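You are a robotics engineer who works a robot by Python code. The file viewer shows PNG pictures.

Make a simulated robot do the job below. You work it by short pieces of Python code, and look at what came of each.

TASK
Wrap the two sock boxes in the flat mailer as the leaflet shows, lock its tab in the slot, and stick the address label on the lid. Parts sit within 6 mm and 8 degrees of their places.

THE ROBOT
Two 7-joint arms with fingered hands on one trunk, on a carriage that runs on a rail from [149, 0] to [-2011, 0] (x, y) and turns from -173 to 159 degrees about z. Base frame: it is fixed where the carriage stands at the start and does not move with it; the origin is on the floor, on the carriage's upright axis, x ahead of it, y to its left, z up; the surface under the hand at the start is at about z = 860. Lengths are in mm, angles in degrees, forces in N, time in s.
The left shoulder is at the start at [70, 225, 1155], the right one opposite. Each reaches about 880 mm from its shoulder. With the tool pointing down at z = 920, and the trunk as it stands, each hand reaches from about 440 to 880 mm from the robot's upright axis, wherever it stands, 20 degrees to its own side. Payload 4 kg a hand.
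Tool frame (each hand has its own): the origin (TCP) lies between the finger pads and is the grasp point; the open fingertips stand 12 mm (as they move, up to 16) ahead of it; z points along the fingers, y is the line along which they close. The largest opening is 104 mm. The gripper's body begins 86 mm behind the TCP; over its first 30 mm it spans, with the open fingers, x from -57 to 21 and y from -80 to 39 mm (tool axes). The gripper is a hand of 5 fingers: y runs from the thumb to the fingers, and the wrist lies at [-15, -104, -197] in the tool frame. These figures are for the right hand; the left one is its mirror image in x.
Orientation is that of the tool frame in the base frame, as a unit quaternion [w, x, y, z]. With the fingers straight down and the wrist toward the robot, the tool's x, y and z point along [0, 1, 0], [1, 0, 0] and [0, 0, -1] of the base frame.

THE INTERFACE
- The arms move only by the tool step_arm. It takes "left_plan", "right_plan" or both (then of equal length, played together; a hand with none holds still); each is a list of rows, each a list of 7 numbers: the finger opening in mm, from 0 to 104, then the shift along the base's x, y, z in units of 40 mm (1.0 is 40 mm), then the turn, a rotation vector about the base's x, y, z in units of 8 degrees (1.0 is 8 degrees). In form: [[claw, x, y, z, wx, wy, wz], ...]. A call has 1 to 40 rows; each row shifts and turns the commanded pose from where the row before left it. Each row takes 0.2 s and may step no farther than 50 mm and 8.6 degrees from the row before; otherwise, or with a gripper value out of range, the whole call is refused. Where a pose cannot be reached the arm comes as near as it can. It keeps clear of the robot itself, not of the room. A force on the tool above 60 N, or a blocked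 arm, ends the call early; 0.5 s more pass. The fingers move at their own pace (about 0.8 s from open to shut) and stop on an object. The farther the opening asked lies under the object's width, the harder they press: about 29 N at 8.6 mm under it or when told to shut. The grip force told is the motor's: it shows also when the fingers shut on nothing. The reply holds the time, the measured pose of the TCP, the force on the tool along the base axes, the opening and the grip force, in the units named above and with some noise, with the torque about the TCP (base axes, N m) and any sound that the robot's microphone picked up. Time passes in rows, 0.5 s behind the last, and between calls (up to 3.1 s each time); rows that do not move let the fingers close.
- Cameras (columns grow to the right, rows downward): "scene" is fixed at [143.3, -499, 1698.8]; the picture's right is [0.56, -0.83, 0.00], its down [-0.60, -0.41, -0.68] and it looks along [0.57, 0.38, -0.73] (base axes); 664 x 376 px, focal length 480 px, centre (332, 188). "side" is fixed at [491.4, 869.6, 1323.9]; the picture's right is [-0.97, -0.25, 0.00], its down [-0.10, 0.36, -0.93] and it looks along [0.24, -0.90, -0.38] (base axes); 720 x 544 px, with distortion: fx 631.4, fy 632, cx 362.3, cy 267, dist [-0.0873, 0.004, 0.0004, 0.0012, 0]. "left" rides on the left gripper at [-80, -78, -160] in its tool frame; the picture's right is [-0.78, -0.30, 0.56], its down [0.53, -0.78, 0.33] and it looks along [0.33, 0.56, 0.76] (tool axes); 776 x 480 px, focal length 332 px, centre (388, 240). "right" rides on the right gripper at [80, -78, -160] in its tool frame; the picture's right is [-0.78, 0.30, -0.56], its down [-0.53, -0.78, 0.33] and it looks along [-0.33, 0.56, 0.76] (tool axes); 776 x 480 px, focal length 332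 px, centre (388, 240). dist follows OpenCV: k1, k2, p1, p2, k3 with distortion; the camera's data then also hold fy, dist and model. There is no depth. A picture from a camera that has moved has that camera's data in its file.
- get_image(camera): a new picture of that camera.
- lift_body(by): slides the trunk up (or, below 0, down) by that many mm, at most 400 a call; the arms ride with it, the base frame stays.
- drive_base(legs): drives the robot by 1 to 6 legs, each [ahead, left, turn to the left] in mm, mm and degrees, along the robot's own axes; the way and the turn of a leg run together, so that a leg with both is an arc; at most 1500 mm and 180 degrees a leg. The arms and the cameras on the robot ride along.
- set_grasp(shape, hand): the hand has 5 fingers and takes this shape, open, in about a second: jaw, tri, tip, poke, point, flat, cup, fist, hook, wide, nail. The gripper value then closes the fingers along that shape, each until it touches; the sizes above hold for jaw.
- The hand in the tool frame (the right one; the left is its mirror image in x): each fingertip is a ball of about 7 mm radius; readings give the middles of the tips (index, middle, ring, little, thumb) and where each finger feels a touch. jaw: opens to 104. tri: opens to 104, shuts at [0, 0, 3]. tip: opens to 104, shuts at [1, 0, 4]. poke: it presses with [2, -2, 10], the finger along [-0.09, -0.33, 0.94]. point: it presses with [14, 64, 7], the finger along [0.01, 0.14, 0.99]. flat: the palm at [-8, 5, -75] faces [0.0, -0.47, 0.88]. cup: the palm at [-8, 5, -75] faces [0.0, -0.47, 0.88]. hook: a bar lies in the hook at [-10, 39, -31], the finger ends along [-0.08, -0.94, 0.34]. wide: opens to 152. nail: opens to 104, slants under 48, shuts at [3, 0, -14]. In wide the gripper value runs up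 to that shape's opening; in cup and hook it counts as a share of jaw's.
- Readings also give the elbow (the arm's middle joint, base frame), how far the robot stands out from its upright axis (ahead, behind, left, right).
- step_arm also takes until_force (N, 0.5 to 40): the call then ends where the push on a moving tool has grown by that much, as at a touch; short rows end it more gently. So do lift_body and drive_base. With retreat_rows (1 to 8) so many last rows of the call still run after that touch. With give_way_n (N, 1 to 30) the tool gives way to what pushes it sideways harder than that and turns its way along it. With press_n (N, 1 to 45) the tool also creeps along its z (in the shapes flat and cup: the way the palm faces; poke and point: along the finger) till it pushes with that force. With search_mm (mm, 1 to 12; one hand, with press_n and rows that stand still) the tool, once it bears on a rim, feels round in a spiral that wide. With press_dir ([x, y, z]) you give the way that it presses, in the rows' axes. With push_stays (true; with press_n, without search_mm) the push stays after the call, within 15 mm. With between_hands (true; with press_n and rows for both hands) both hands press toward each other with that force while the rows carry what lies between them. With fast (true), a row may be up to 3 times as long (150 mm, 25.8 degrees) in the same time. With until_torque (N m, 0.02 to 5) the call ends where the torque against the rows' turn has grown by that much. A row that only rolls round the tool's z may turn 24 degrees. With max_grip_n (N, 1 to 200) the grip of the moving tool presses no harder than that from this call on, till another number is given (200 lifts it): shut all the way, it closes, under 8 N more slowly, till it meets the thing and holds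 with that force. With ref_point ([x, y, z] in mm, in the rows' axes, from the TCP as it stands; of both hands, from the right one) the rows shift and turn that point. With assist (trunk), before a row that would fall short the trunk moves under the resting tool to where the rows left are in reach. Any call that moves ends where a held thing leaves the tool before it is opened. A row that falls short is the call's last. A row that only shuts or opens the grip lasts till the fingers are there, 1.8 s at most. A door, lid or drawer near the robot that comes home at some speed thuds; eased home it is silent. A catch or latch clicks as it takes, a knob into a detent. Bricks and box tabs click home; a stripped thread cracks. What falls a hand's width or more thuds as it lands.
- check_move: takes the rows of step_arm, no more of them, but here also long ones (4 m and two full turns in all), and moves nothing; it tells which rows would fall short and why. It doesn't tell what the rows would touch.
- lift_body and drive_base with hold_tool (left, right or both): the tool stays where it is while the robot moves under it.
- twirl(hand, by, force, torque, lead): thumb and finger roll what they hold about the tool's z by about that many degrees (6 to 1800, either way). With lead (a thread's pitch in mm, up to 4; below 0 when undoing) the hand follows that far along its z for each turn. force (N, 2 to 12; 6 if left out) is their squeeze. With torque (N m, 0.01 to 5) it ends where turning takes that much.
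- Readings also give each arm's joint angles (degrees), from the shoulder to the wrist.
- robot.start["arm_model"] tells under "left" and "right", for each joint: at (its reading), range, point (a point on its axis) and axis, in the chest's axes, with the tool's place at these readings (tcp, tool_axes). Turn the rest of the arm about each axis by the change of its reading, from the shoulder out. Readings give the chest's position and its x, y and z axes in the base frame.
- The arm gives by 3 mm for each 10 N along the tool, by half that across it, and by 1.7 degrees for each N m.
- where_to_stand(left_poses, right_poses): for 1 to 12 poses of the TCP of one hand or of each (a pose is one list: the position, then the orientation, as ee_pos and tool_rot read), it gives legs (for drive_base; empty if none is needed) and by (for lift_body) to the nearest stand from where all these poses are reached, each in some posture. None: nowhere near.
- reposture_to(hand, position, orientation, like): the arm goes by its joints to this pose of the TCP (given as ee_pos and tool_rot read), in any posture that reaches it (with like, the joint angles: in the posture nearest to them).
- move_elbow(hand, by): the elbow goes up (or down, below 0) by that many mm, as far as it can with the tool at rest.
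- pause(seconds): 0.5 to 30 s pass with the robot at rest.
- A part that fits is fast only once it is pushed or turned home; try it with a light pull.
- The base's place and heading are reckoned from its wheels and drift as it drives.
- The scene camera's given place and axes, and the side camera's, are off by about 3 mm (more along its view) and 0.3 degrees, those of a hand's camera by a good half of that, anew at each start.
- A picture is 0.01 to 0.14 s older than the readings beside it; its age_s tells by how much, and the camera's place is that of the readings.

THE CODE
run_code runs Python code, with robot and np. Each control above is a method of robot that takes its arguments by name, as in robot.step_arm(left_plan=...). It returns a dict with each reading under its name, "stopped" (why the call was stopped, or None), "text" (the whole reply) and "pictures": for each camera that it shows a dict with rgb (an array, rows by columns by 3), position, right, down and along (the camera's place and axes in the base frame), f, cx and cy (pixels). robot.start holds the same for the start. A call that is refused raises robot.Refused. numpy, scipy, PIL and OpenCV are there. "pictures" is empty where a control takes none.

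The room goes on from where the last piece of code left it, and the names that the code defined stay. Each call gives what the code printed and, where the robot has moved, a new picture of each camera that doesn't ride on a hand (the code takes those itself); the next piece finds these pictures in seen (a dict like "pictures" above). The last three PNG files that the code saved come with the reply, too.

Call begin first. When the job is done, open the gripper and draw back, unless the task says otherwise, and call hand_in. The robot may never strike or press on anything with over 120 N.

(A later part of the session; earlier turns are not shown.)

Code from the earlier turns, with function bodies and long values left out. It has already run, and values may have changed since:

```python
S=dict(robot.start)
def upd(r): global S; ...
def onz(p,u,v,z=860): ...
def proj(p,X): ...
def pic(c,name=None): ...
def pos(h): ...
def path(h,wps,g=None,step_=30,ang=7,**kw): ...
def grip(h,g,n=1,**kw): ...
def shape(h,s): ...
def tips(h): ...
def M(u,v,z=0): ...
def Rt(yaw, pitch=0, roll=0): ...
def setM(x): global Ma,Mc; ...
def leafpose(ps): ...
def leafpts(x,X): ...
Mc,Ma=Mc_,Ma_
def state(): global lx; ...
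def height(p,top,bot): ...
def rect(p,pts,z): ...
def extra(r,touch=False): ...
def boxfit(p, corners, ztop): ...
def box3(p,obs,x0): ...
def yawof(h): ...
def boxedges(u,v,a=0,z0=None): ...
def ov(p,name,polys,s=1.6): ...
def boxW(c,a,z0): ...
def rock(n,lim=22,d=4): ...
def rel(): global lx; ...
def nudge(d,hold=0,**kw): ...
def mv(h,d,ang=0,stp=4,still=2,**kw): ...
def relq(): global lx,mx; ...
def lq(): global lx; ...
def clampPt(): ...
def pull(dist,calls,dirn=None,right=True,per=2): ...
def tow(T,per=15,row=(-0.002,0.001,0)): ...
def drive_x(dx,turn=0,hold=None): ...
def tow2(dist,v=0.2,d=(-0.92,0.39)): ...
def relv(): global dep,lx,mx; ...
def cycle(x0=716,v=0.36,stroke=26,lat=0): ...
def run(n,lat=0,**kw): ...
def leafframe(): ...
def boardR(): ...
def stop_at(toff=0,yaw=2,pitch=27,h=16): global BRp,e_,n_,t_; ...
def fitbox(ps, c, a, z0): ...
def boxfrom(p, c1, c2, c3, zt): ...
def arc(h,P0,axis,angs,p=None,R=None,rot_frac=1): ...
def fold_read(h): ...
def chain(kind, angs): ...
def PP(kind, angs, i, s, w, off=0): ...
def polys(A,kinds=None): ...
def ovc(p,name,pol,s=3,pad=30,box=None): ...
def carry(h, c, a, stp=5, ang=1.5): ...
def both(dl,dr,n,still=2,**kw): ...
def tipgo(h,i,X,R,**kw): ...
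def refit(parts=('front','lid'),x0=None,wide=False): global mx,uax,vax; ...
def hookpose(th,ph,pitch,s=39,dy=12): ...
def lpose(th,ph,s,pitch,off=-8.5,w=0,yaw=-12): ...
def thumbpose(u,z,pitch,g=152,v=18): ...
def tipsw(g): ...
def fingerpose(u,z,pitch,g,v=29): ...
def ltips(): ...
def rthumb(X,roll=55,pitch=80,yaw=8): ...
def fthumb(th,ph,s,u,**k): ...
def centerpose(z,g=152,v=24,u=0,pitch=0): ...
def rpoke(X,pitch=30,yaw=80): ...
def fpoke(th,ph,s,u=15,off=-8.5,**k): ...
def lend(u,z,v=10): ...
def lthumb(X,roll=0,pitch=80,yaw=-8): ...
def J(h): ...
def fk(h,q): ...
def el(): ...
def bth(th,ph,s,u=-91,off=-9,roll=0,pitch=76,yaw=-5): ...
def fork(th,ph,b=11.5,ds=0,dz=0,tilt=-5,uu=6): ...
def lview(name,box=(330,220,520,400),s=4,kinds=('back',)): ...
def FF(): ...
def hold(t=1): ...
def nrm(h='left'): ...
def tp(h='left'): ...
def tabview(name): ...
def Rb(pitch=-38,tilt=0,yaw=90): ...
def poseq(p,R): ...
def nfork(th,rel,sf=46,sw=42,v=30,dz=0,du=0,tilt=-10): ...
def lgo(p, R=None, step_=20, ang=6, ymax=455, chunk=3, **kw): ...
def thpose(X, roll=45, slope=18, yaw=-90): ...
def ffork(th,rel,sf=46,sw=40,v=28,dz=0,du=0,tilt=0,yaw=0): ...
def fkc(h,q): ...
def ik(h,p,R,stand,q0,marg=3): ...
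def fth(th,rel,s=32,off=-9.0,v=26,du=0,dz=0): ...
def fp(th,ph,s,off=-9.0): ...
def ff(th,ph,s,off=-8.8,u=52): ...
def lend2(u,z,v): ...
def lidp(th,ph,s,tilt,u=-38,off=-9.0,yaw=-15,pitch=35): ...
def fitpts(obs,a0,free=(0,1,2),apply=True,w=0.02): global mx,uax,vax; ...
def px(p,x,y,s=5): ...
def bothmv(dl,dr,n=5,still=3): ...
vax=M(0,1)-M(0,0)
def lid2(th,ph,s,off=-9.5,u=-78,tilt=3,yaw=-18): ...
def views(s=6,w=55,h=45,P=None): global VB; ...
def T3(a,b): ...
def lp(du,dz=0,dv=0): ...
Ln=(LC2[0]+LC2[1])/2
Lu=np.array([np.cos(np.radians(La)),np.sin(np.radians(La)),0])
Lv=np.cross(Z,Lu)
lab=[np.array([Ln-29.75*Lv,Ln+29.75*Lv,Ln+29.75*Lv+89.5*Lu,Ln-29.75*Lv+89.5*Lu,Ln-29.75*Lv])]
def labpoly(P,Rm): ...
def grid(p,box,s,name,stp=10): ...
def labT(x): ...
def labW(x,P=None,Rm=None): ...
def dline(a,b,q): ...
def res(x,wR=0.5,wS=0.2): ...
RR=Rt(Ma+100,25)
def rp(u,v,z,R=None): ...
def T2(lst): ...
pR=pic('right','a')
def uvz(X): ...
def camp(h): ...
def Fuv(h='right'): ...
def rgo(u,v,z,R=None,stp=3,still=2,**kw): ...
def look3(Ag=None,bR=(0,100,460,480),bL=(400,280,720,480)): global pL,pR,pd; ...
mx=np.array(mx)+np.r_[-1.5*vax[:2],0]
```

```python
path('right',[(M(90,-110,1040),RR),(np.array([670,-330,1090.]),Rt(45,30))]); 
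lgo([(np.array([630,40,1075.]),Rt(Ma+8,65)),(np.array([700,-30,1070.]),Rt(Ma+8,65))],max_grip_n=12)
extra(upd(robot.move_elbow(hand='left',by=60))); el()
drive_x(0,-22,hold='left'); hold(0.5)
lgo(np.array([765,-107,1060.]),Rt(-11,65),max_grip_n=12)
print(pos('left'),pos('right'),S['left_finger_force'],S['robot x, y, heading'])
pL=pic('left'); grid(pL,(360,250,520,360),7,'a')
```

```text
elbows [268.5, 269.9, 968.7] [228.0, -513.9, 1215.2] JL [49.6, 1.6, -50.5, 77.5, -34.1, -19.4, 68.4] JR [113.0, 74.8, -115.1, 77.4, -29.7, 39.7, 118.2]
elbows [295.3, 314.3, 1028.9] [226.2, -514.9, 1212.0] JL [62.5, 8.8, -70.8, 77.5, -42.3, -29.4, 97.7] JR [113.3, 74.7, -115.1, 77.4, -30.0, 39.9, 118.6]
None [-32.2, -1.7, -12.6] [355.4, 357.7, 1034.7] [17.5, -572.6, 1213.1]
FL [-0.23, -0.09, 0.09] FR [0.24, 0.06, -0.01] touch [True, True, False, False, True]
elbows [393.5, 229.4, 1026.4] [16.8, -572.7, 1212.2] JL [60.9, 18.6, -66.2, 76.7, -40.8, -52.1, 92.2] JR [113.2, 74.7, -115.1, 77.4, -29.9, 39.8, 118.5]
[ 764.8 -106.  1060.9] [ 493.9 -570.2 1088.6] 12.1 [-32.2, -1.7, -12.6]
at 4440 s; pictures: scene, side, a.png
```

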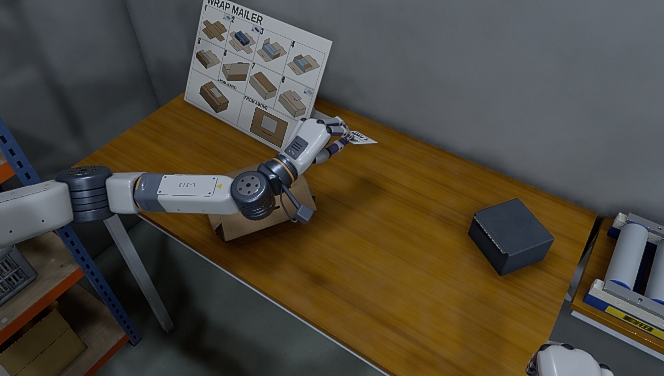

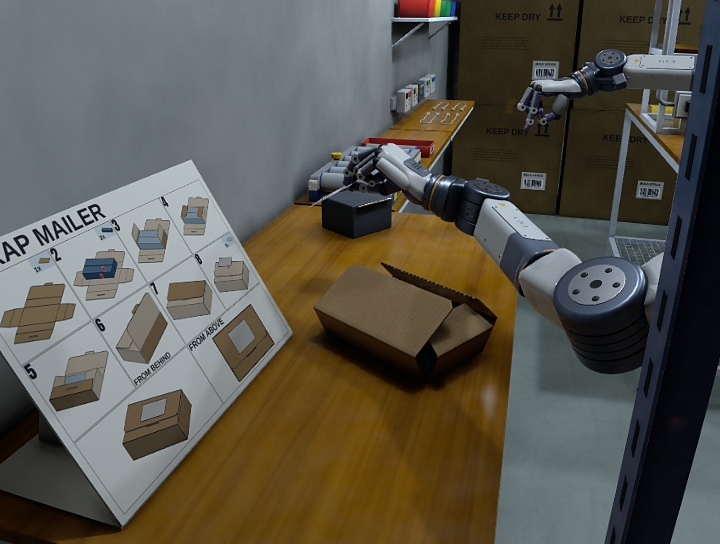

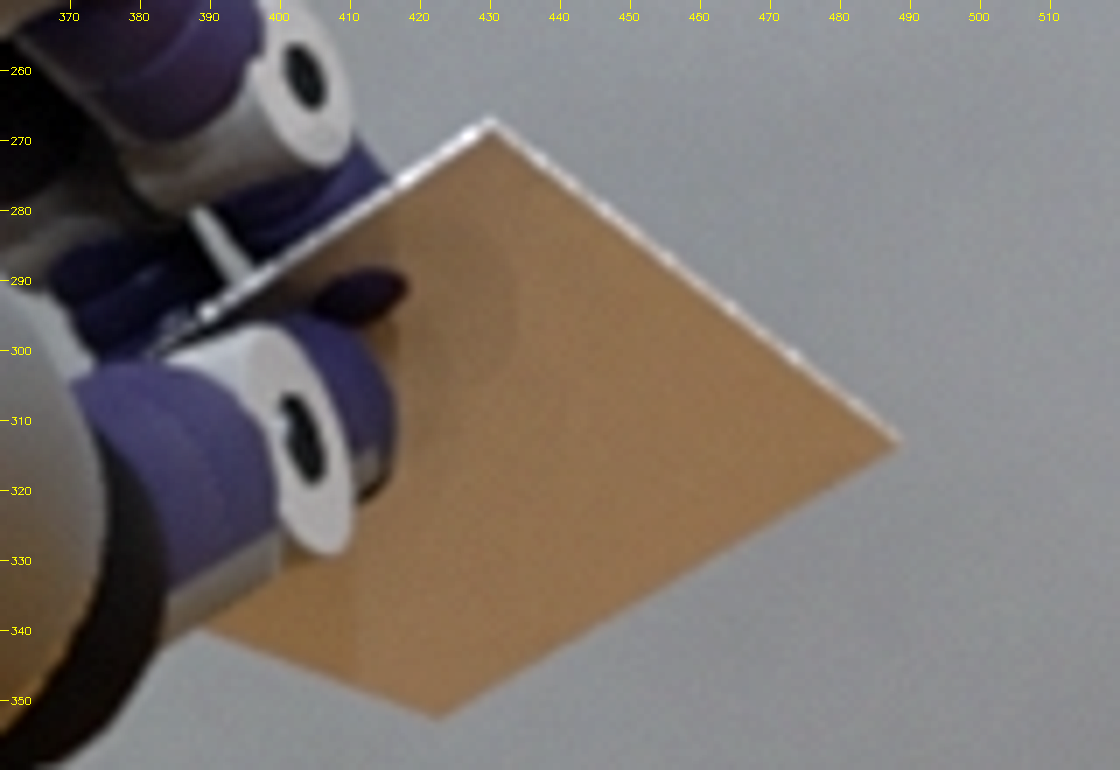

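```python
extra(upd(robot.move_elbow(hand='left',by=95))); el()
if S['left_elbow'][2]>1100:
    drive_x(0,-22); drive_x(100,0); hold(0.5); print(pos('left'),pos('right'))
    lgo(*lp(8,60),step_=12,max_grip_n=12); hold(0.5)
    pL=pic('left'); ps=pic('scene'); pd=pic('side')
    ovc(pL,'a',lab,3.5,pad=70); ovc(ps,'b',lab,6,pad=50); ovc(pd,'c',lab,6,pad=50); print(pos('left'))
```

```text
elbows [418.7, 237.9, 1125.3] [16.8, -572.7, 1212.2] JL [80.5, 21.2, -98.1, 76.8, -27.2, -63.2, 111.8] JR [113.0, 74.7, -115.1, 77.4, -29.8, 39.7, 118.2]
None [-30.6, 1.5, -35.1] [479.5, 48.6, 1124.2] [-200.4, -547.4, 1212.1]
None [71.6, -3.1, -35.2] [578.5, 50.3, 1120.9] [-103.5, -548.0, 1215.3]
FL [0.11, -0.12, -0.06] FR [-0.36, 0.14, 0.14] touch [True, True, False, False, True]
[ 765.2 -400.5 1060.8] [ 340.  -724.1 1089.3]
elbows [561.0, 21.0, 1088.6] [-104.9, -545.8, 1215.4] JL [75.3, 15.9, -100.0, 64.1, -33.6, -60.2, 120.0] JR [113.2, 74.7, -115.1, 77.4, -29.9, 39.8, 118.4]
FL [0.07, 0.31, -0.01] FR [-0.15, 0.39, -0.07] touch [True, True, False, False, True]
[ 783.3 -412.6  999.3]
at 4448 s; pictures: scene, side, a.png, b.png, c.png
```

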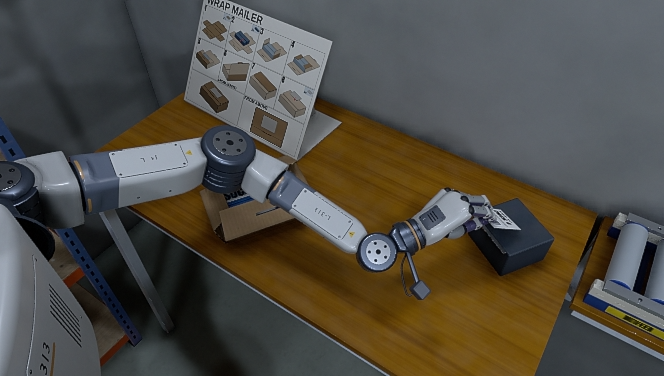

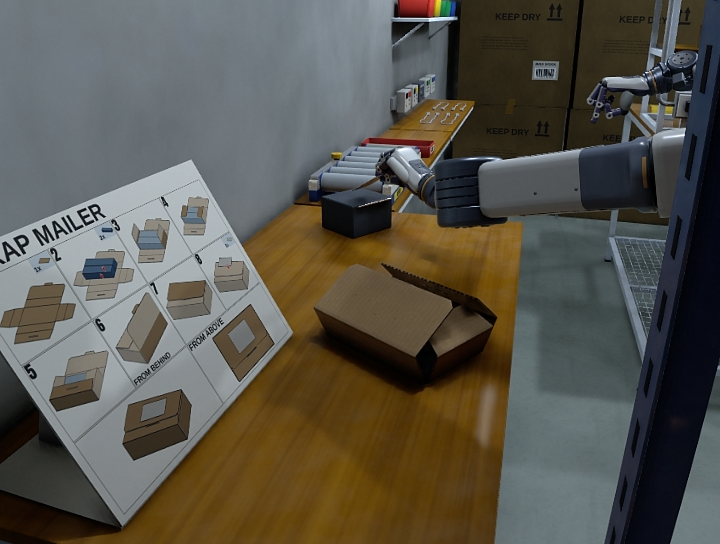

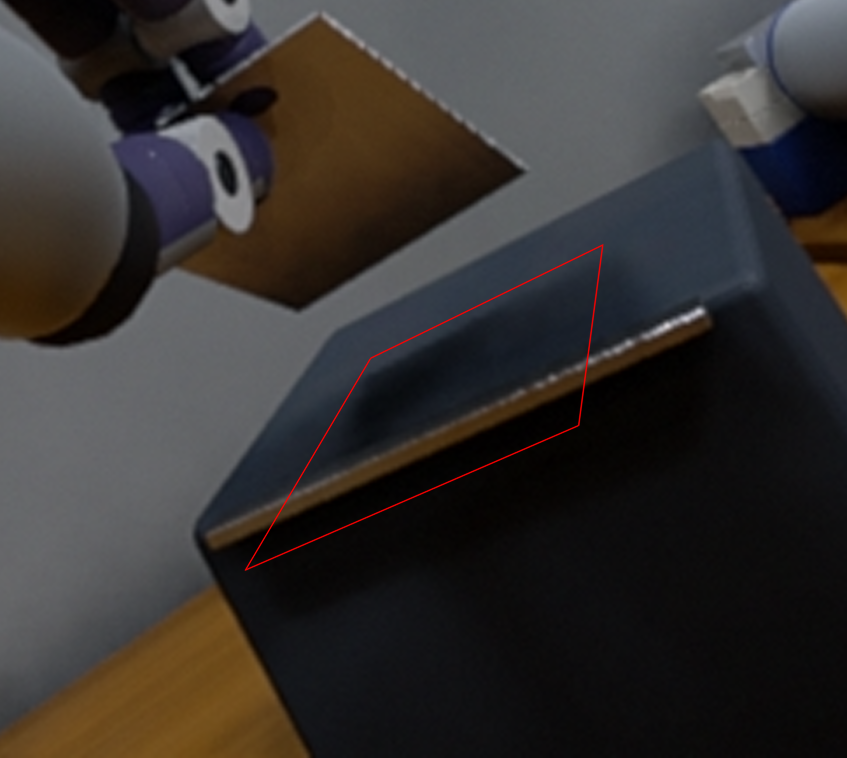

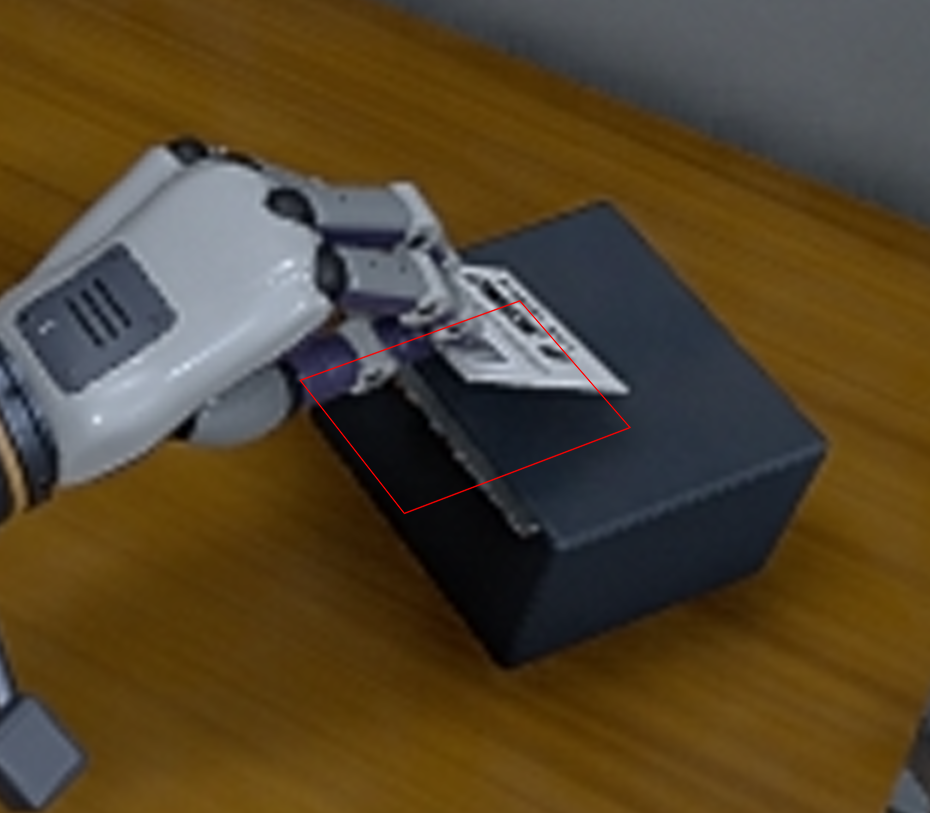

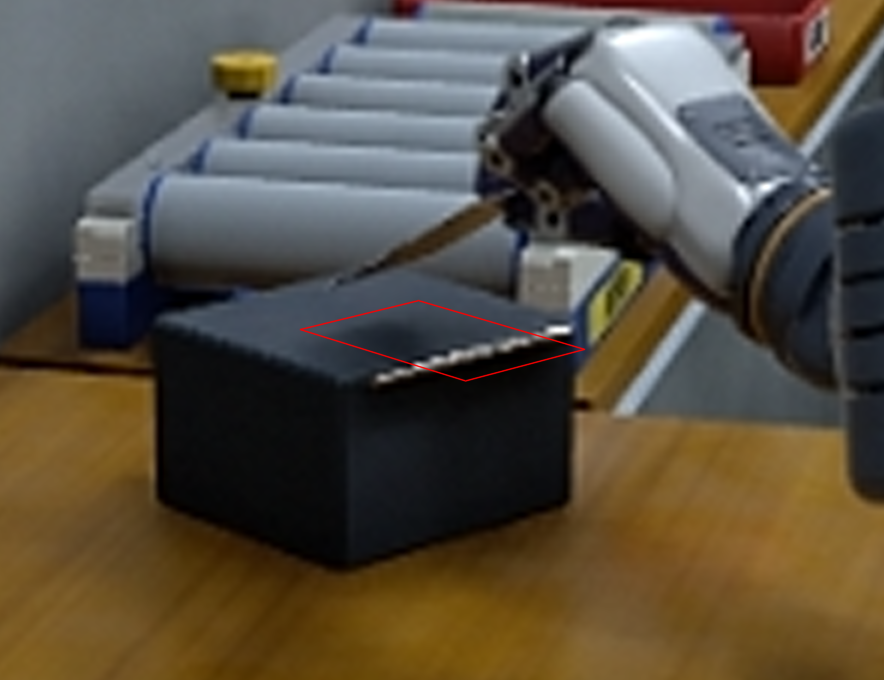

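```python
uv=np.vstack([proj(pL,o) for o in lab]); bx0=(max(0,uv[:,0].min()-70),max(0,uv[:,1].min()-70))
for a in [(207,535),(703,311)]:
    for z in (936,937,938):
        X=onz(pL,bx0[0]+a[0]/3.5,bx0[1]+a[1]/3.5,z); print(z,np.round([(X-Ln)@Lu,(X-Ln)@Lv],1))
grid(pL,(380,290,620,440),5,'a',20)
```

```text
936 [28.1 51. ]
937 [24.8 48.9]
938 [21.5 46.8]
936 [ 27.9 -49.2]
937 [ 24.6 -49.7]
938 [ 21.3 -50.2]
at 4448 s; pictures: a.png
```

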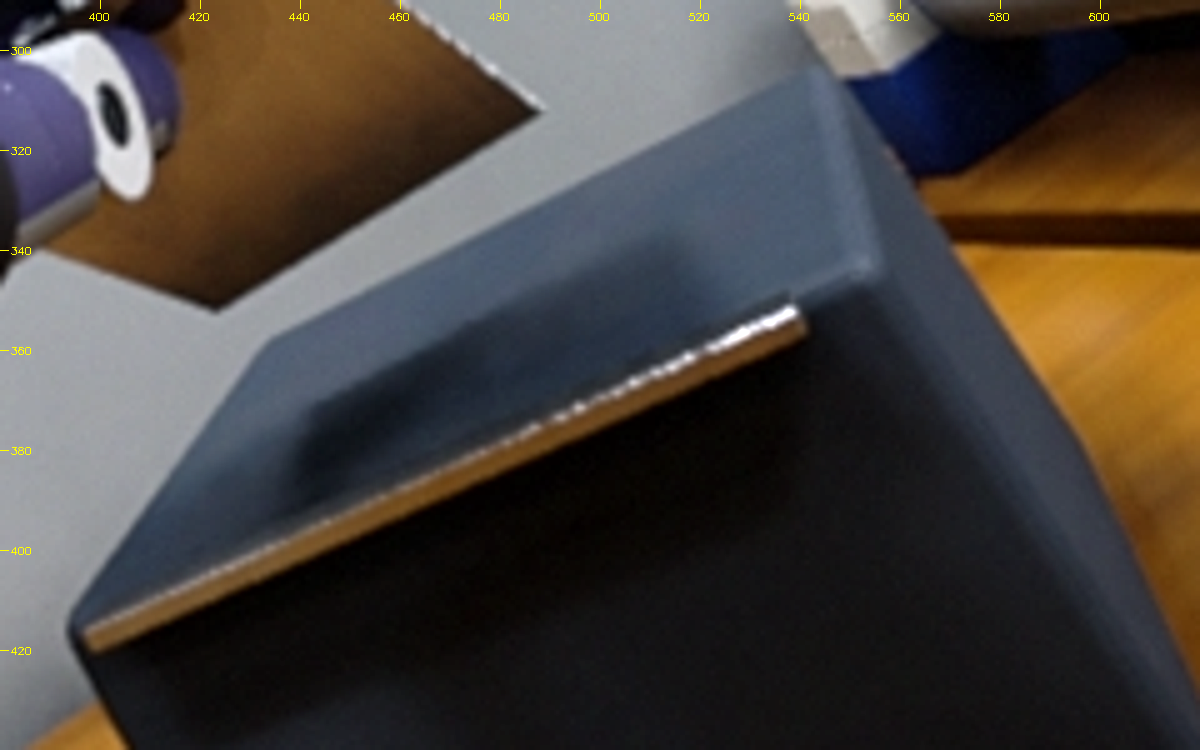

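```python
for du,dz in [(11,42),(11,30),(12,18),(13,8),(13,2)]:
    p,R=lp(du,dz); r=mv('left',p-pos('left'),stp=3,still=2,max_grip_n=10)
    if np.linalg.norm(S['left_mean force'])>3.5: break
T=tips('left'); print(np.round([[ (t-Ln)@Lu,(t-Ln)@Lv,t[2]-Ln[2]] for t in T],1)); el()
pL=pic('left'); ps=pic('scene'); pd=pic('side')
ovc(pL,'a',lab,4,pad=70); ovc(ps,'b',lab,6,pad=50); ovc(pd,'c',lab,6,pad=50)
```

```text
[ 787.6 -415.4  981. ] [0.23, 0.17, -0.04] [-0.02, -0.01, 0.01]
[ 786.4 -414.2  969.1] [-0.51, 0.09, -0.01] [0.01, 0.01, 0.01]
[ 787.  -415.1  957.5] [-0.07, -0.23, 0.42] [-0.01, -0.02, 0.0]
[ 788.  -416.   947.3] [-0.84, 0.16, 0.45] [0.0, -0.07, 0.04]
[ 789.1 -415.5  940.3] [0.19, 0.18, 1.44] [-0.06, -0.15, 0.03]
[[ 14.5  -8.8   6.3]
 [ 16.1   9.7   5.9]
 [-51.4  25.9  26. ]
 [-55.3  38.   28.1]
 [ 10.4   0.8  -4.4]]
elbows [538.3, 1.8, 1059.6] [-104.1, -545.2, 1215.2] JL [70.5, 11.1, -102.5, 53.3, -39.2, -59.1, 128.3] JR [113.3, 74.7, -115.1, 77.4, -30.0, 39.9, 118.6]
at 4456 s; pictures: scene, side, a.png, b.png, c.png
```

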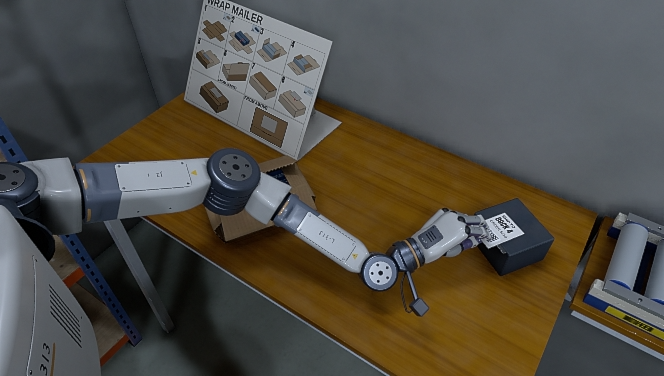

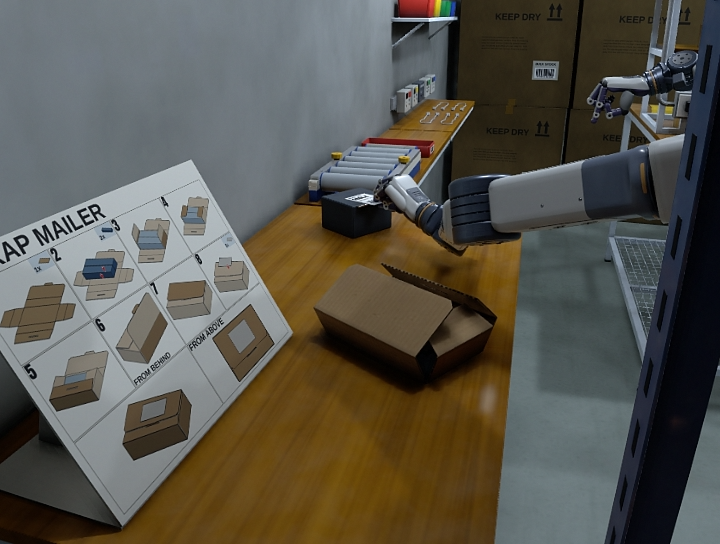

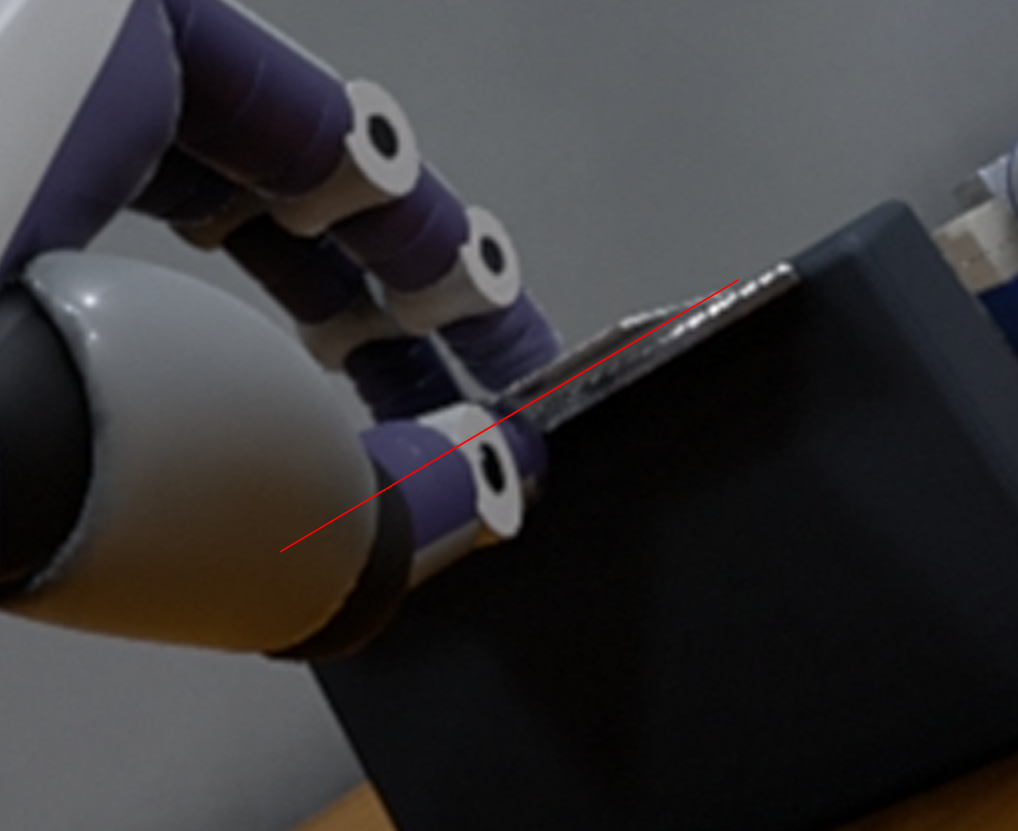

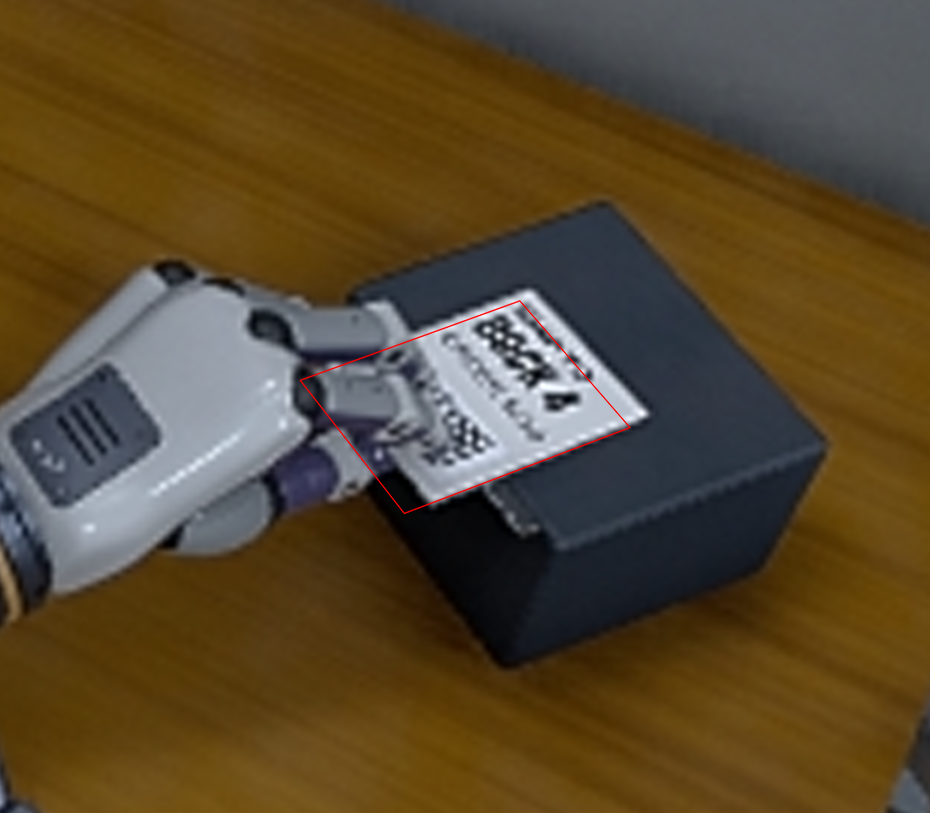

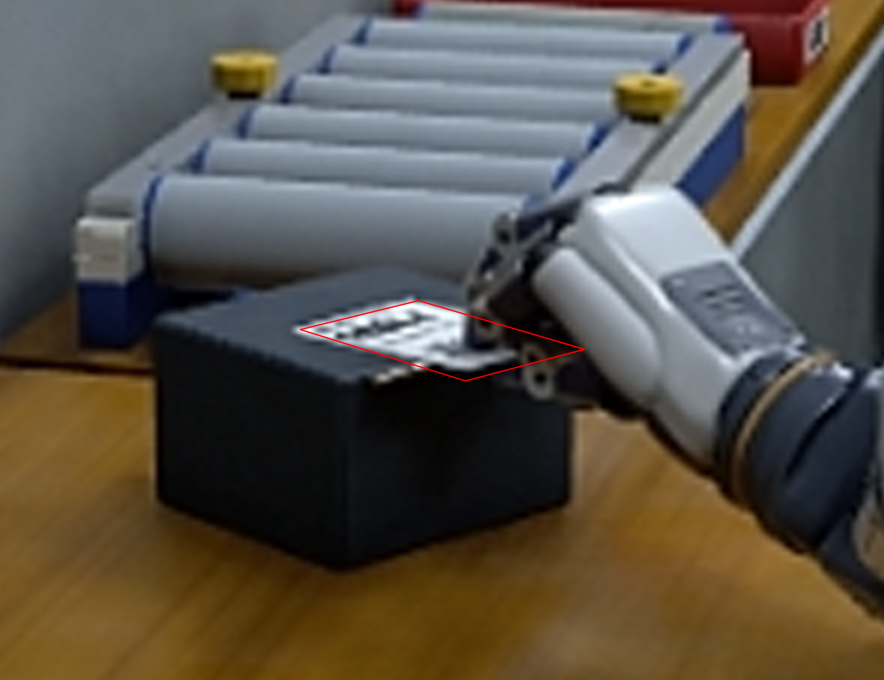

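```python
for g in (5,10,16,26): r=grip('left',g,2,max_grip_n=10); print(S['left_finger_gap'],r.get('left_touch'))
ps=pic('scene'); ovc(ps,'b',lab,6,pad=50)
r=mv('left',-45*Lu,stp=4,still=2)
pL=pic('left'); ps=pic('scene')
ovc(pL,'a',lab,4,pad=70); ovc(ps,'c',lab,6,pad=50); el()
```

```text
5.3 None
10.0 None
15.7 None
25.7 None
[ 751.5 -393.1  938.9] [0.06, 0.04, -0.29] [0.01, 0.0, 0.01]
elbows [555.2, 32.5, 1058.4] [-104.1, -545.2, 1215.2] JL [69.3, 17.0, -101.3, 67.8, -38.7, -66.2, 122.2] JR [113.3, 74.7, -115.1, 77.4, -30.0, 39.9, 118.6]
at 4463 s; pictures: scene, side, b.png, a.png, c.png
```

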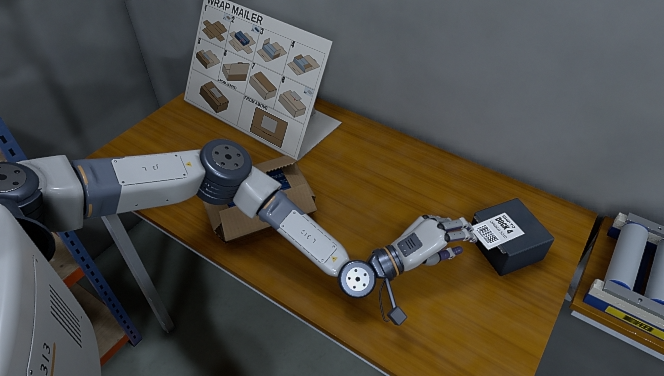

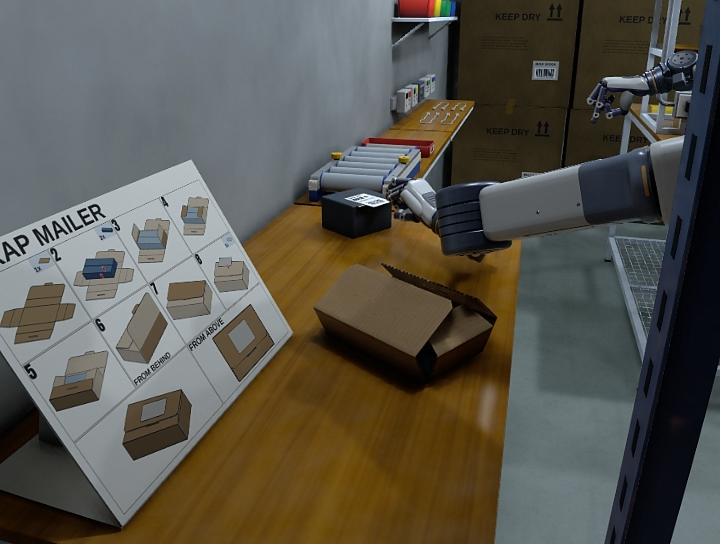

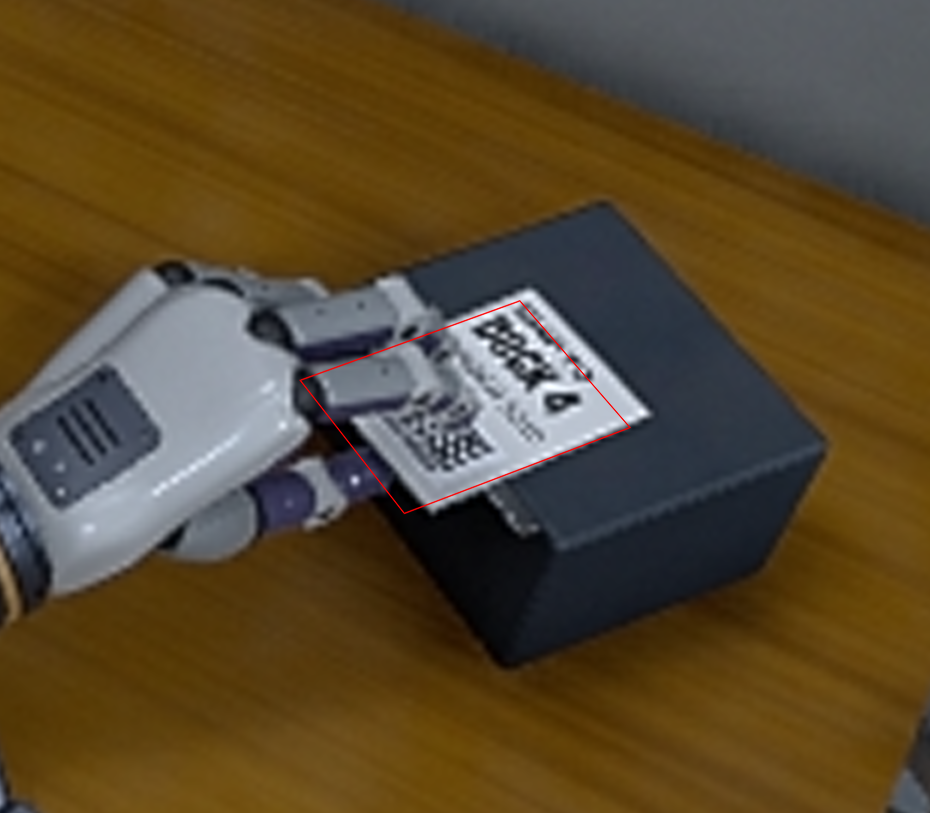

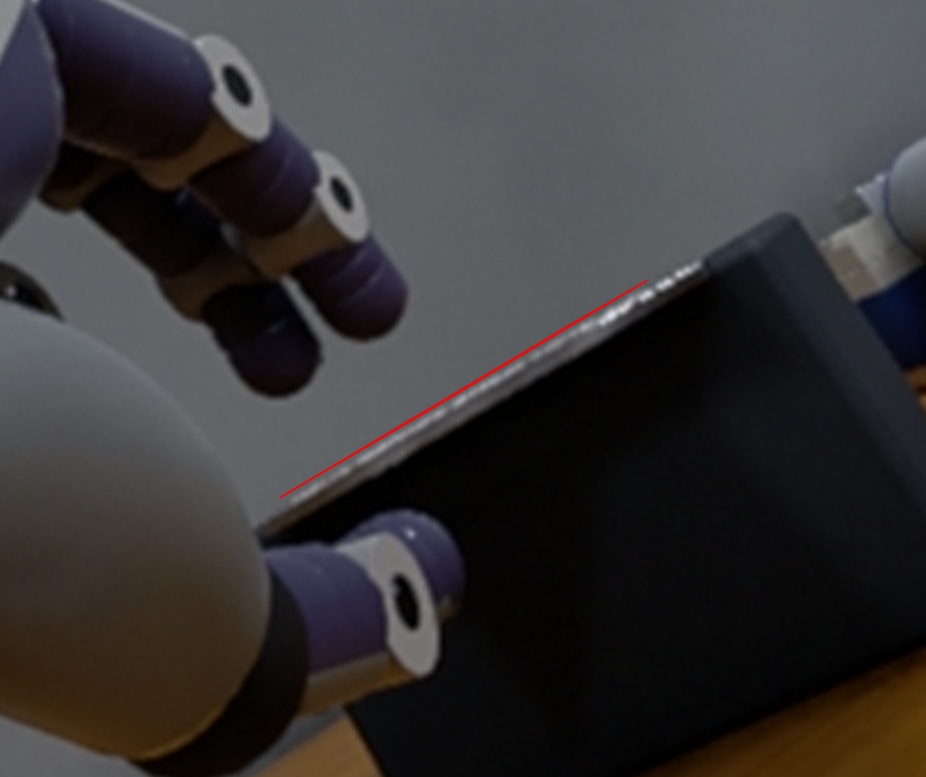

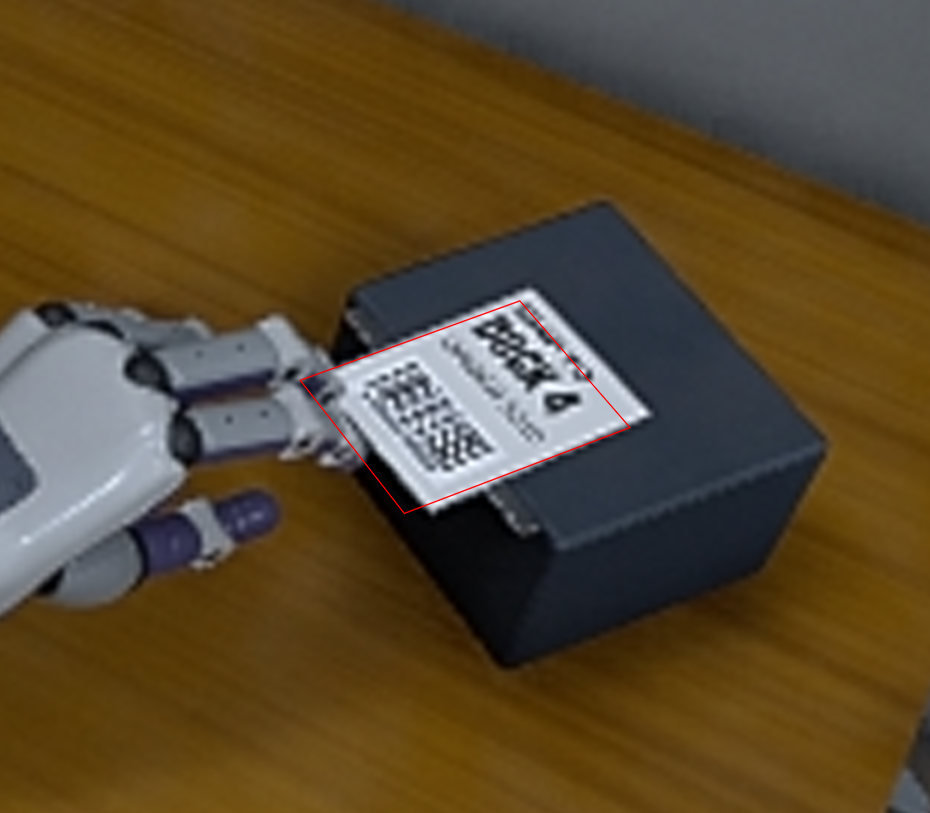

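```python
lgo([lp(-42,20),lp(-30,125)],step_=20)
drive_x(-100,0); drive_x(0,22); hold(0.5)
lgo(np.array([690,-20,1065.]),Rt(Ma+12,55))
extra(upd(robot.move_elbow(hand='left',by=-50))); el()
drive_x(0,22,hold='left'); hold(0.5)
grip('left',104,3); shape('left','jaw'); print(pos('left'),pos('right'),S['robot x, y, heading'])
lgo(M(-70,10,1020),Rt(Ma+15,40))
path('right',[(M(120,-130,1060),RR),rp(45,-60,990)]); hold(0.5)
look3({'N':[72,86],'F':[73,86],'front':[55,80],'back':[67,82,70]},bR=(0,0,460,380),bL=(330,180,720,480))
```

```text
elbows [580.9, 53.4, 1119.4] [-102.3, -549.3, 1217.1] JL [79.9, 22.6, -96.5, 81.2, -26.3, -65.6, 108.5] JR [113.0, 74.7, -115.1, 77.4, -29.8, 39.7, 118.2]
None [-30.1, -1.2, -34.9] [477.0, 56.2, 1120.0] [-204.9, -545.6, 1212.5]
None [-29.9, 2.7, -13.1] [422.7, 240.6, 1119.6] [12.8, -573.3, 1216.5]
FL [-0.03, -0.32, -0.11] FR [-0.33, -0.45, 0.0] touch [True, True, False, False, True]
elbows [383.9, 365.4, 1152.0] [11.7, -572.9, 1214.8] JL [84.3, 45.3, -98.0, 106.3, -17.0, -56.5, 104.1] JR [113.2, 74.7, -115.1, 77.4, -29.9, 39.8, 118.4]
elbows [374.3, 369.7, 1098.5] [15.8, -574.3, 1212.7] JL [70.4, 45.3, -80.3, 106.1, -17.2, -52.8, 92.2] JR [112.8, 74.8, -115.1, 77.4, -29.6, 39.6, 118.0]
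None [-26.6, -0.7, 8.7] [312.7, 337.6, 1086.9] [221.6, -513.9, 1212.3]
FL [0.04, -0.29, 0.19] FR [0.01, -0.12, 0.08] touch [True, True, False, False, True]
[ 689.6  -22.1 1065.2] [ 665.6 -337.7 1090.1] [-26.6, -0.7, 8.7]
elbows [258.8, 451.8, 1114.0] [222.7, -516.8, 1211.6] JL [76.9, 34.5, -88.0, 111.4, 3.1, -52.0, 81.6] JR [113.4, 74.7, -115.1, 77.4, -30.1, 39.9, 118.6]
FL [-0.28, 0.02, 0.26] FR [0.33, -0.2, 0.22] touch [True, True, False, False, True]
at 4488 s; pictures: scene, side, a.png, b.png, c.png
```

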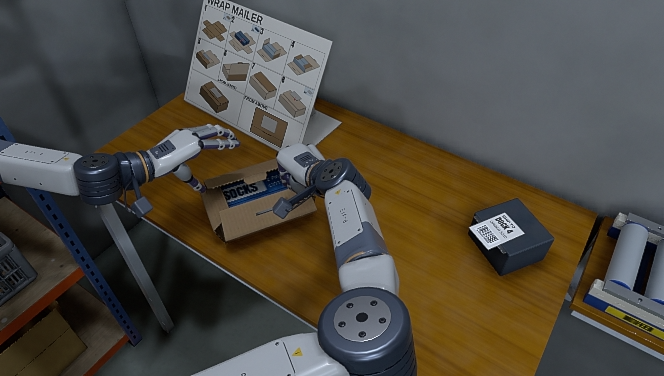

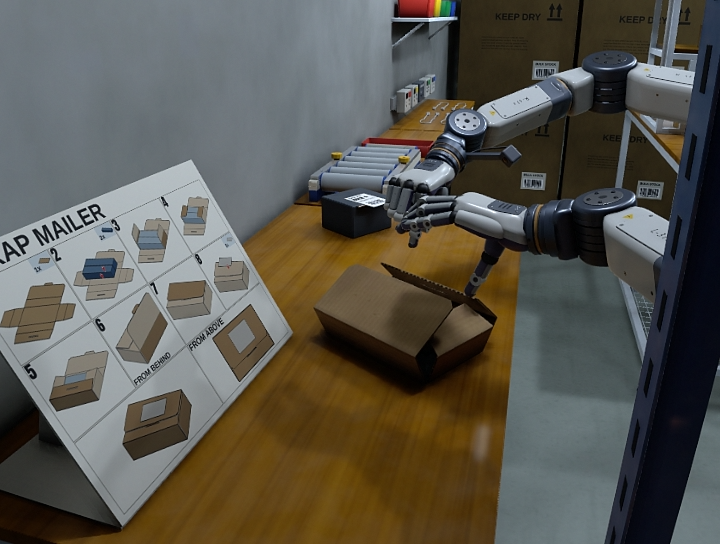

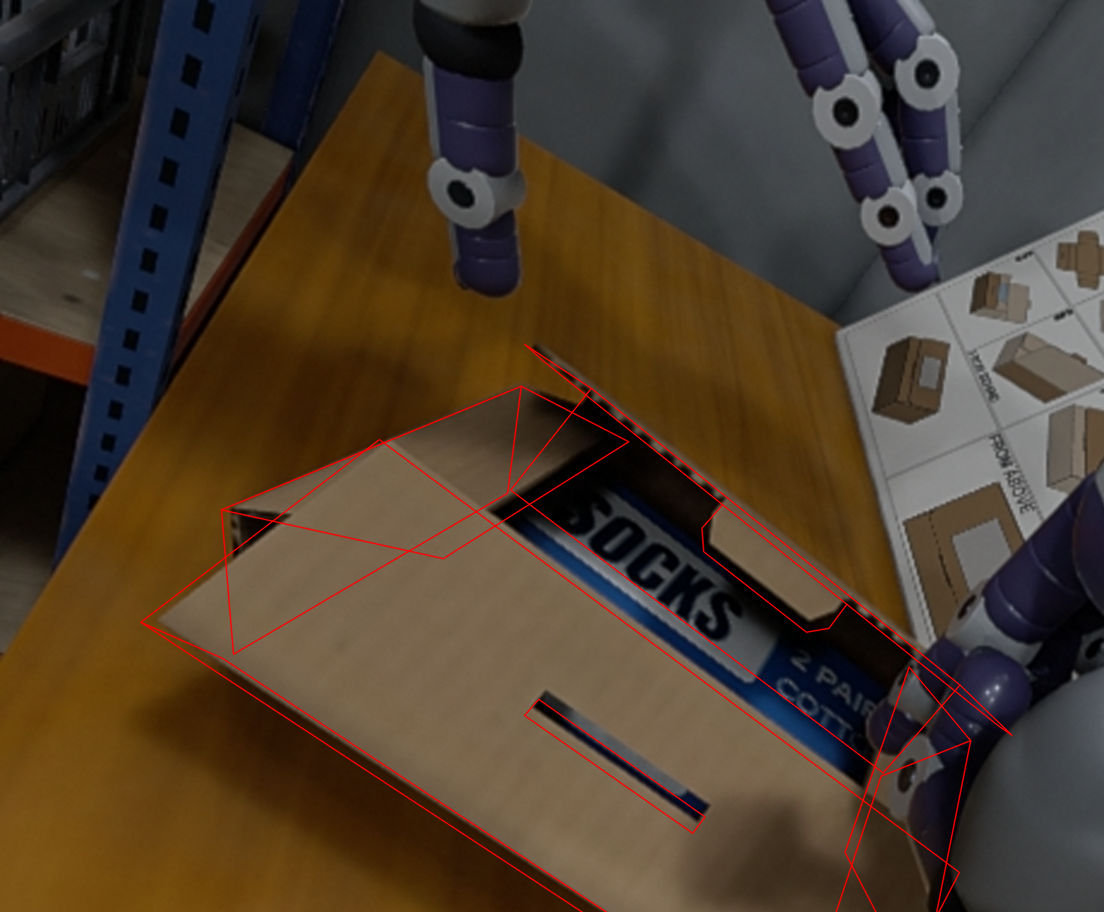

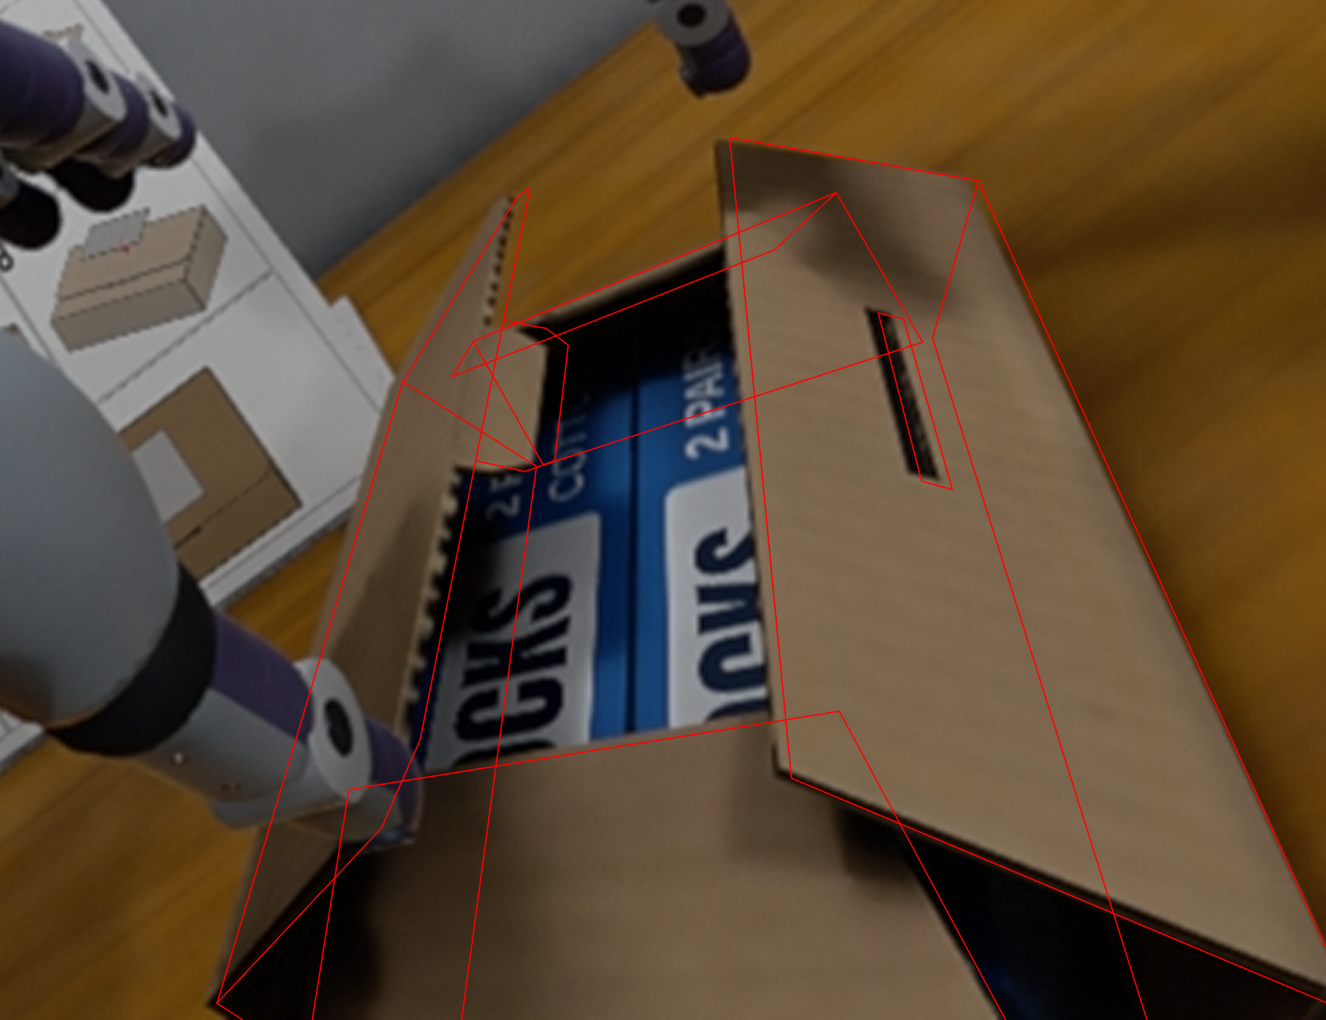

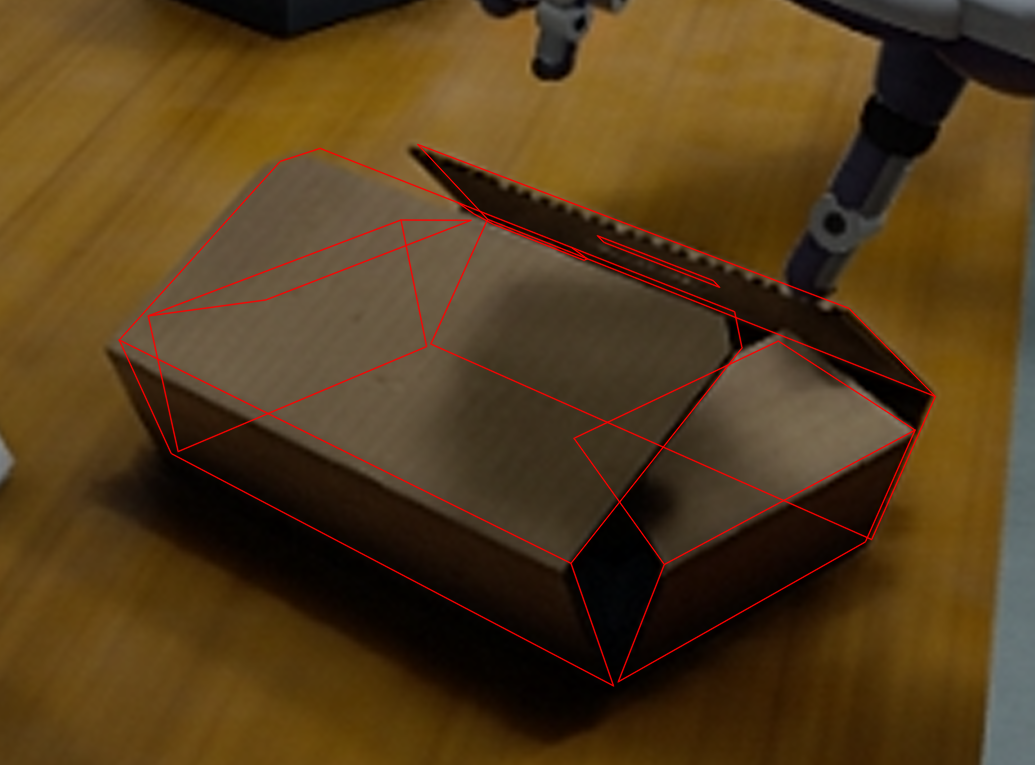

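```python
def cR(x,y,s=2.4,o=(0,0)): return (o[0]+x/s,o[1]+y/s)
def cL(x,y,s=3.4,o=(330,180)): return (o[0]+x/s,o[1]+y/s)
fr=lambda s,w,off=-1.2:(lambda x:PP('front',x[0:2],1,s,w,off))
ld=lambda s,w,off=-1.2:(lambda x:PP('back',x[2:5],1,s,w,off))
tb=lambda s,w,off=-1.2:(lambda x:PP('back',x[2:5],2,s,w,off))
obs=[(pR,fr(0,-101.5),cR(157,619)),(pR,fr(62,-101.5),cR(390,438)),(pR,fr(34.5,-26),cR(544,691)),(pR,fr(29.5,-26),cR(533,706)),(pR,fr(34.5,26),cR(711,806)),(pR,fr(29.5,26),cR(698,822)),
(pR,tb(15.5,-20),cR(710,537)),(pR,tb(15.5,20),cR(815,620)),(pR,ld(96,-25),cR(724,500)),(pR,ld(96,25),cR(848,598)),
(pL,fr(62,101.5),cL(717,141)),(pL,fr(34.5,26),cL(866,309)),(pL,fr(29.5,26),cL(893,313)),(pL,fr(34.5,-26),cL(908,472)),(pL,fr(29.5,-26),cL(941,481)),(pL,ld(96,25),cL(487,328)),(pL,ld(96,-25),cL(455,466)),(pL,tb(15.5,20),cL(547,350)),(pL,tb(15.5,-20),cL(535,464)),(pL,fr(62,-101.5),cL(781,770)),(pL,ld(0,-101.5),cL(208,1003))]
a=fitpts(obs,[55,80,67,82,70]); print(mx); A={'N':[72,86],'F':[73,86],'front':list(a[:2]),'back':list(a[2:])}
shape('left','poke'); print(S['left_fingertips'])
TPL=np.array([-1.7,2.5,3.0]); RL=Rt(Ma+12,28)
def lpz(u,v,z,R=None):
    R=RL if R is None else R
    return (M(u,v,z)-R@TPL,R)
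print(uvz(PP('back',A['back'],1,0,0)),uvz(PP('back',A['back'],2,0,0)),uvz(PP('back',A['back'],2,15.5,0)))
for w in [lpz(-40,100,960),lpz(-40,98,906)]: print(ik('left',*w,(-26.6,8.7,1180),np.array(J('left'))))
```

```text
fit [57.5 78.3 61.  87.6 62.7  1.4 -0.2  0.4] res [-0.9  0.3 -8.2 -6.8  3.1  1.8  1.9  2.3  2.5  2.4  2.8  2.5  1.6  4.2  0.1  2.6  3.4  0.5  2.3  0.1 -0.4 -4.5 -0.9 -0.9 -1.5 -0.4 -0.9 -0.5 -1.7 -0.8 -1.4
  0.8 -0.6  0.8  1.  -1.2  0.3 -1.3 -1.1  9.6 -1.6  0.5  0.  -0.  -0.1  0.1 -0.1]
[645.9  39.3 -31.6]
[[-2.1, 4.3, 3.9], [8.7, -2.8, -42.5], [25.0, -5.9, -52.5], [37.7, -9.4, -56.1], [-10.3, 0.6, -38.7]]
[ -0.   90.2 911. ] [ -0.    8.3 960.9] [  0.   -5.  952.9]
(np.float64(0.0), array([ 85.,  34., -98.,  91.,  26., -31.,  69.]), array([ 271.,  448., 1150.]))
(np.float64(0.0), array([ 78.,  32., -98.,  87.,  16., -29.,  74.]), array([ 271.,  440., 1116.]))
at 4492 s; pictures: scene, side
```

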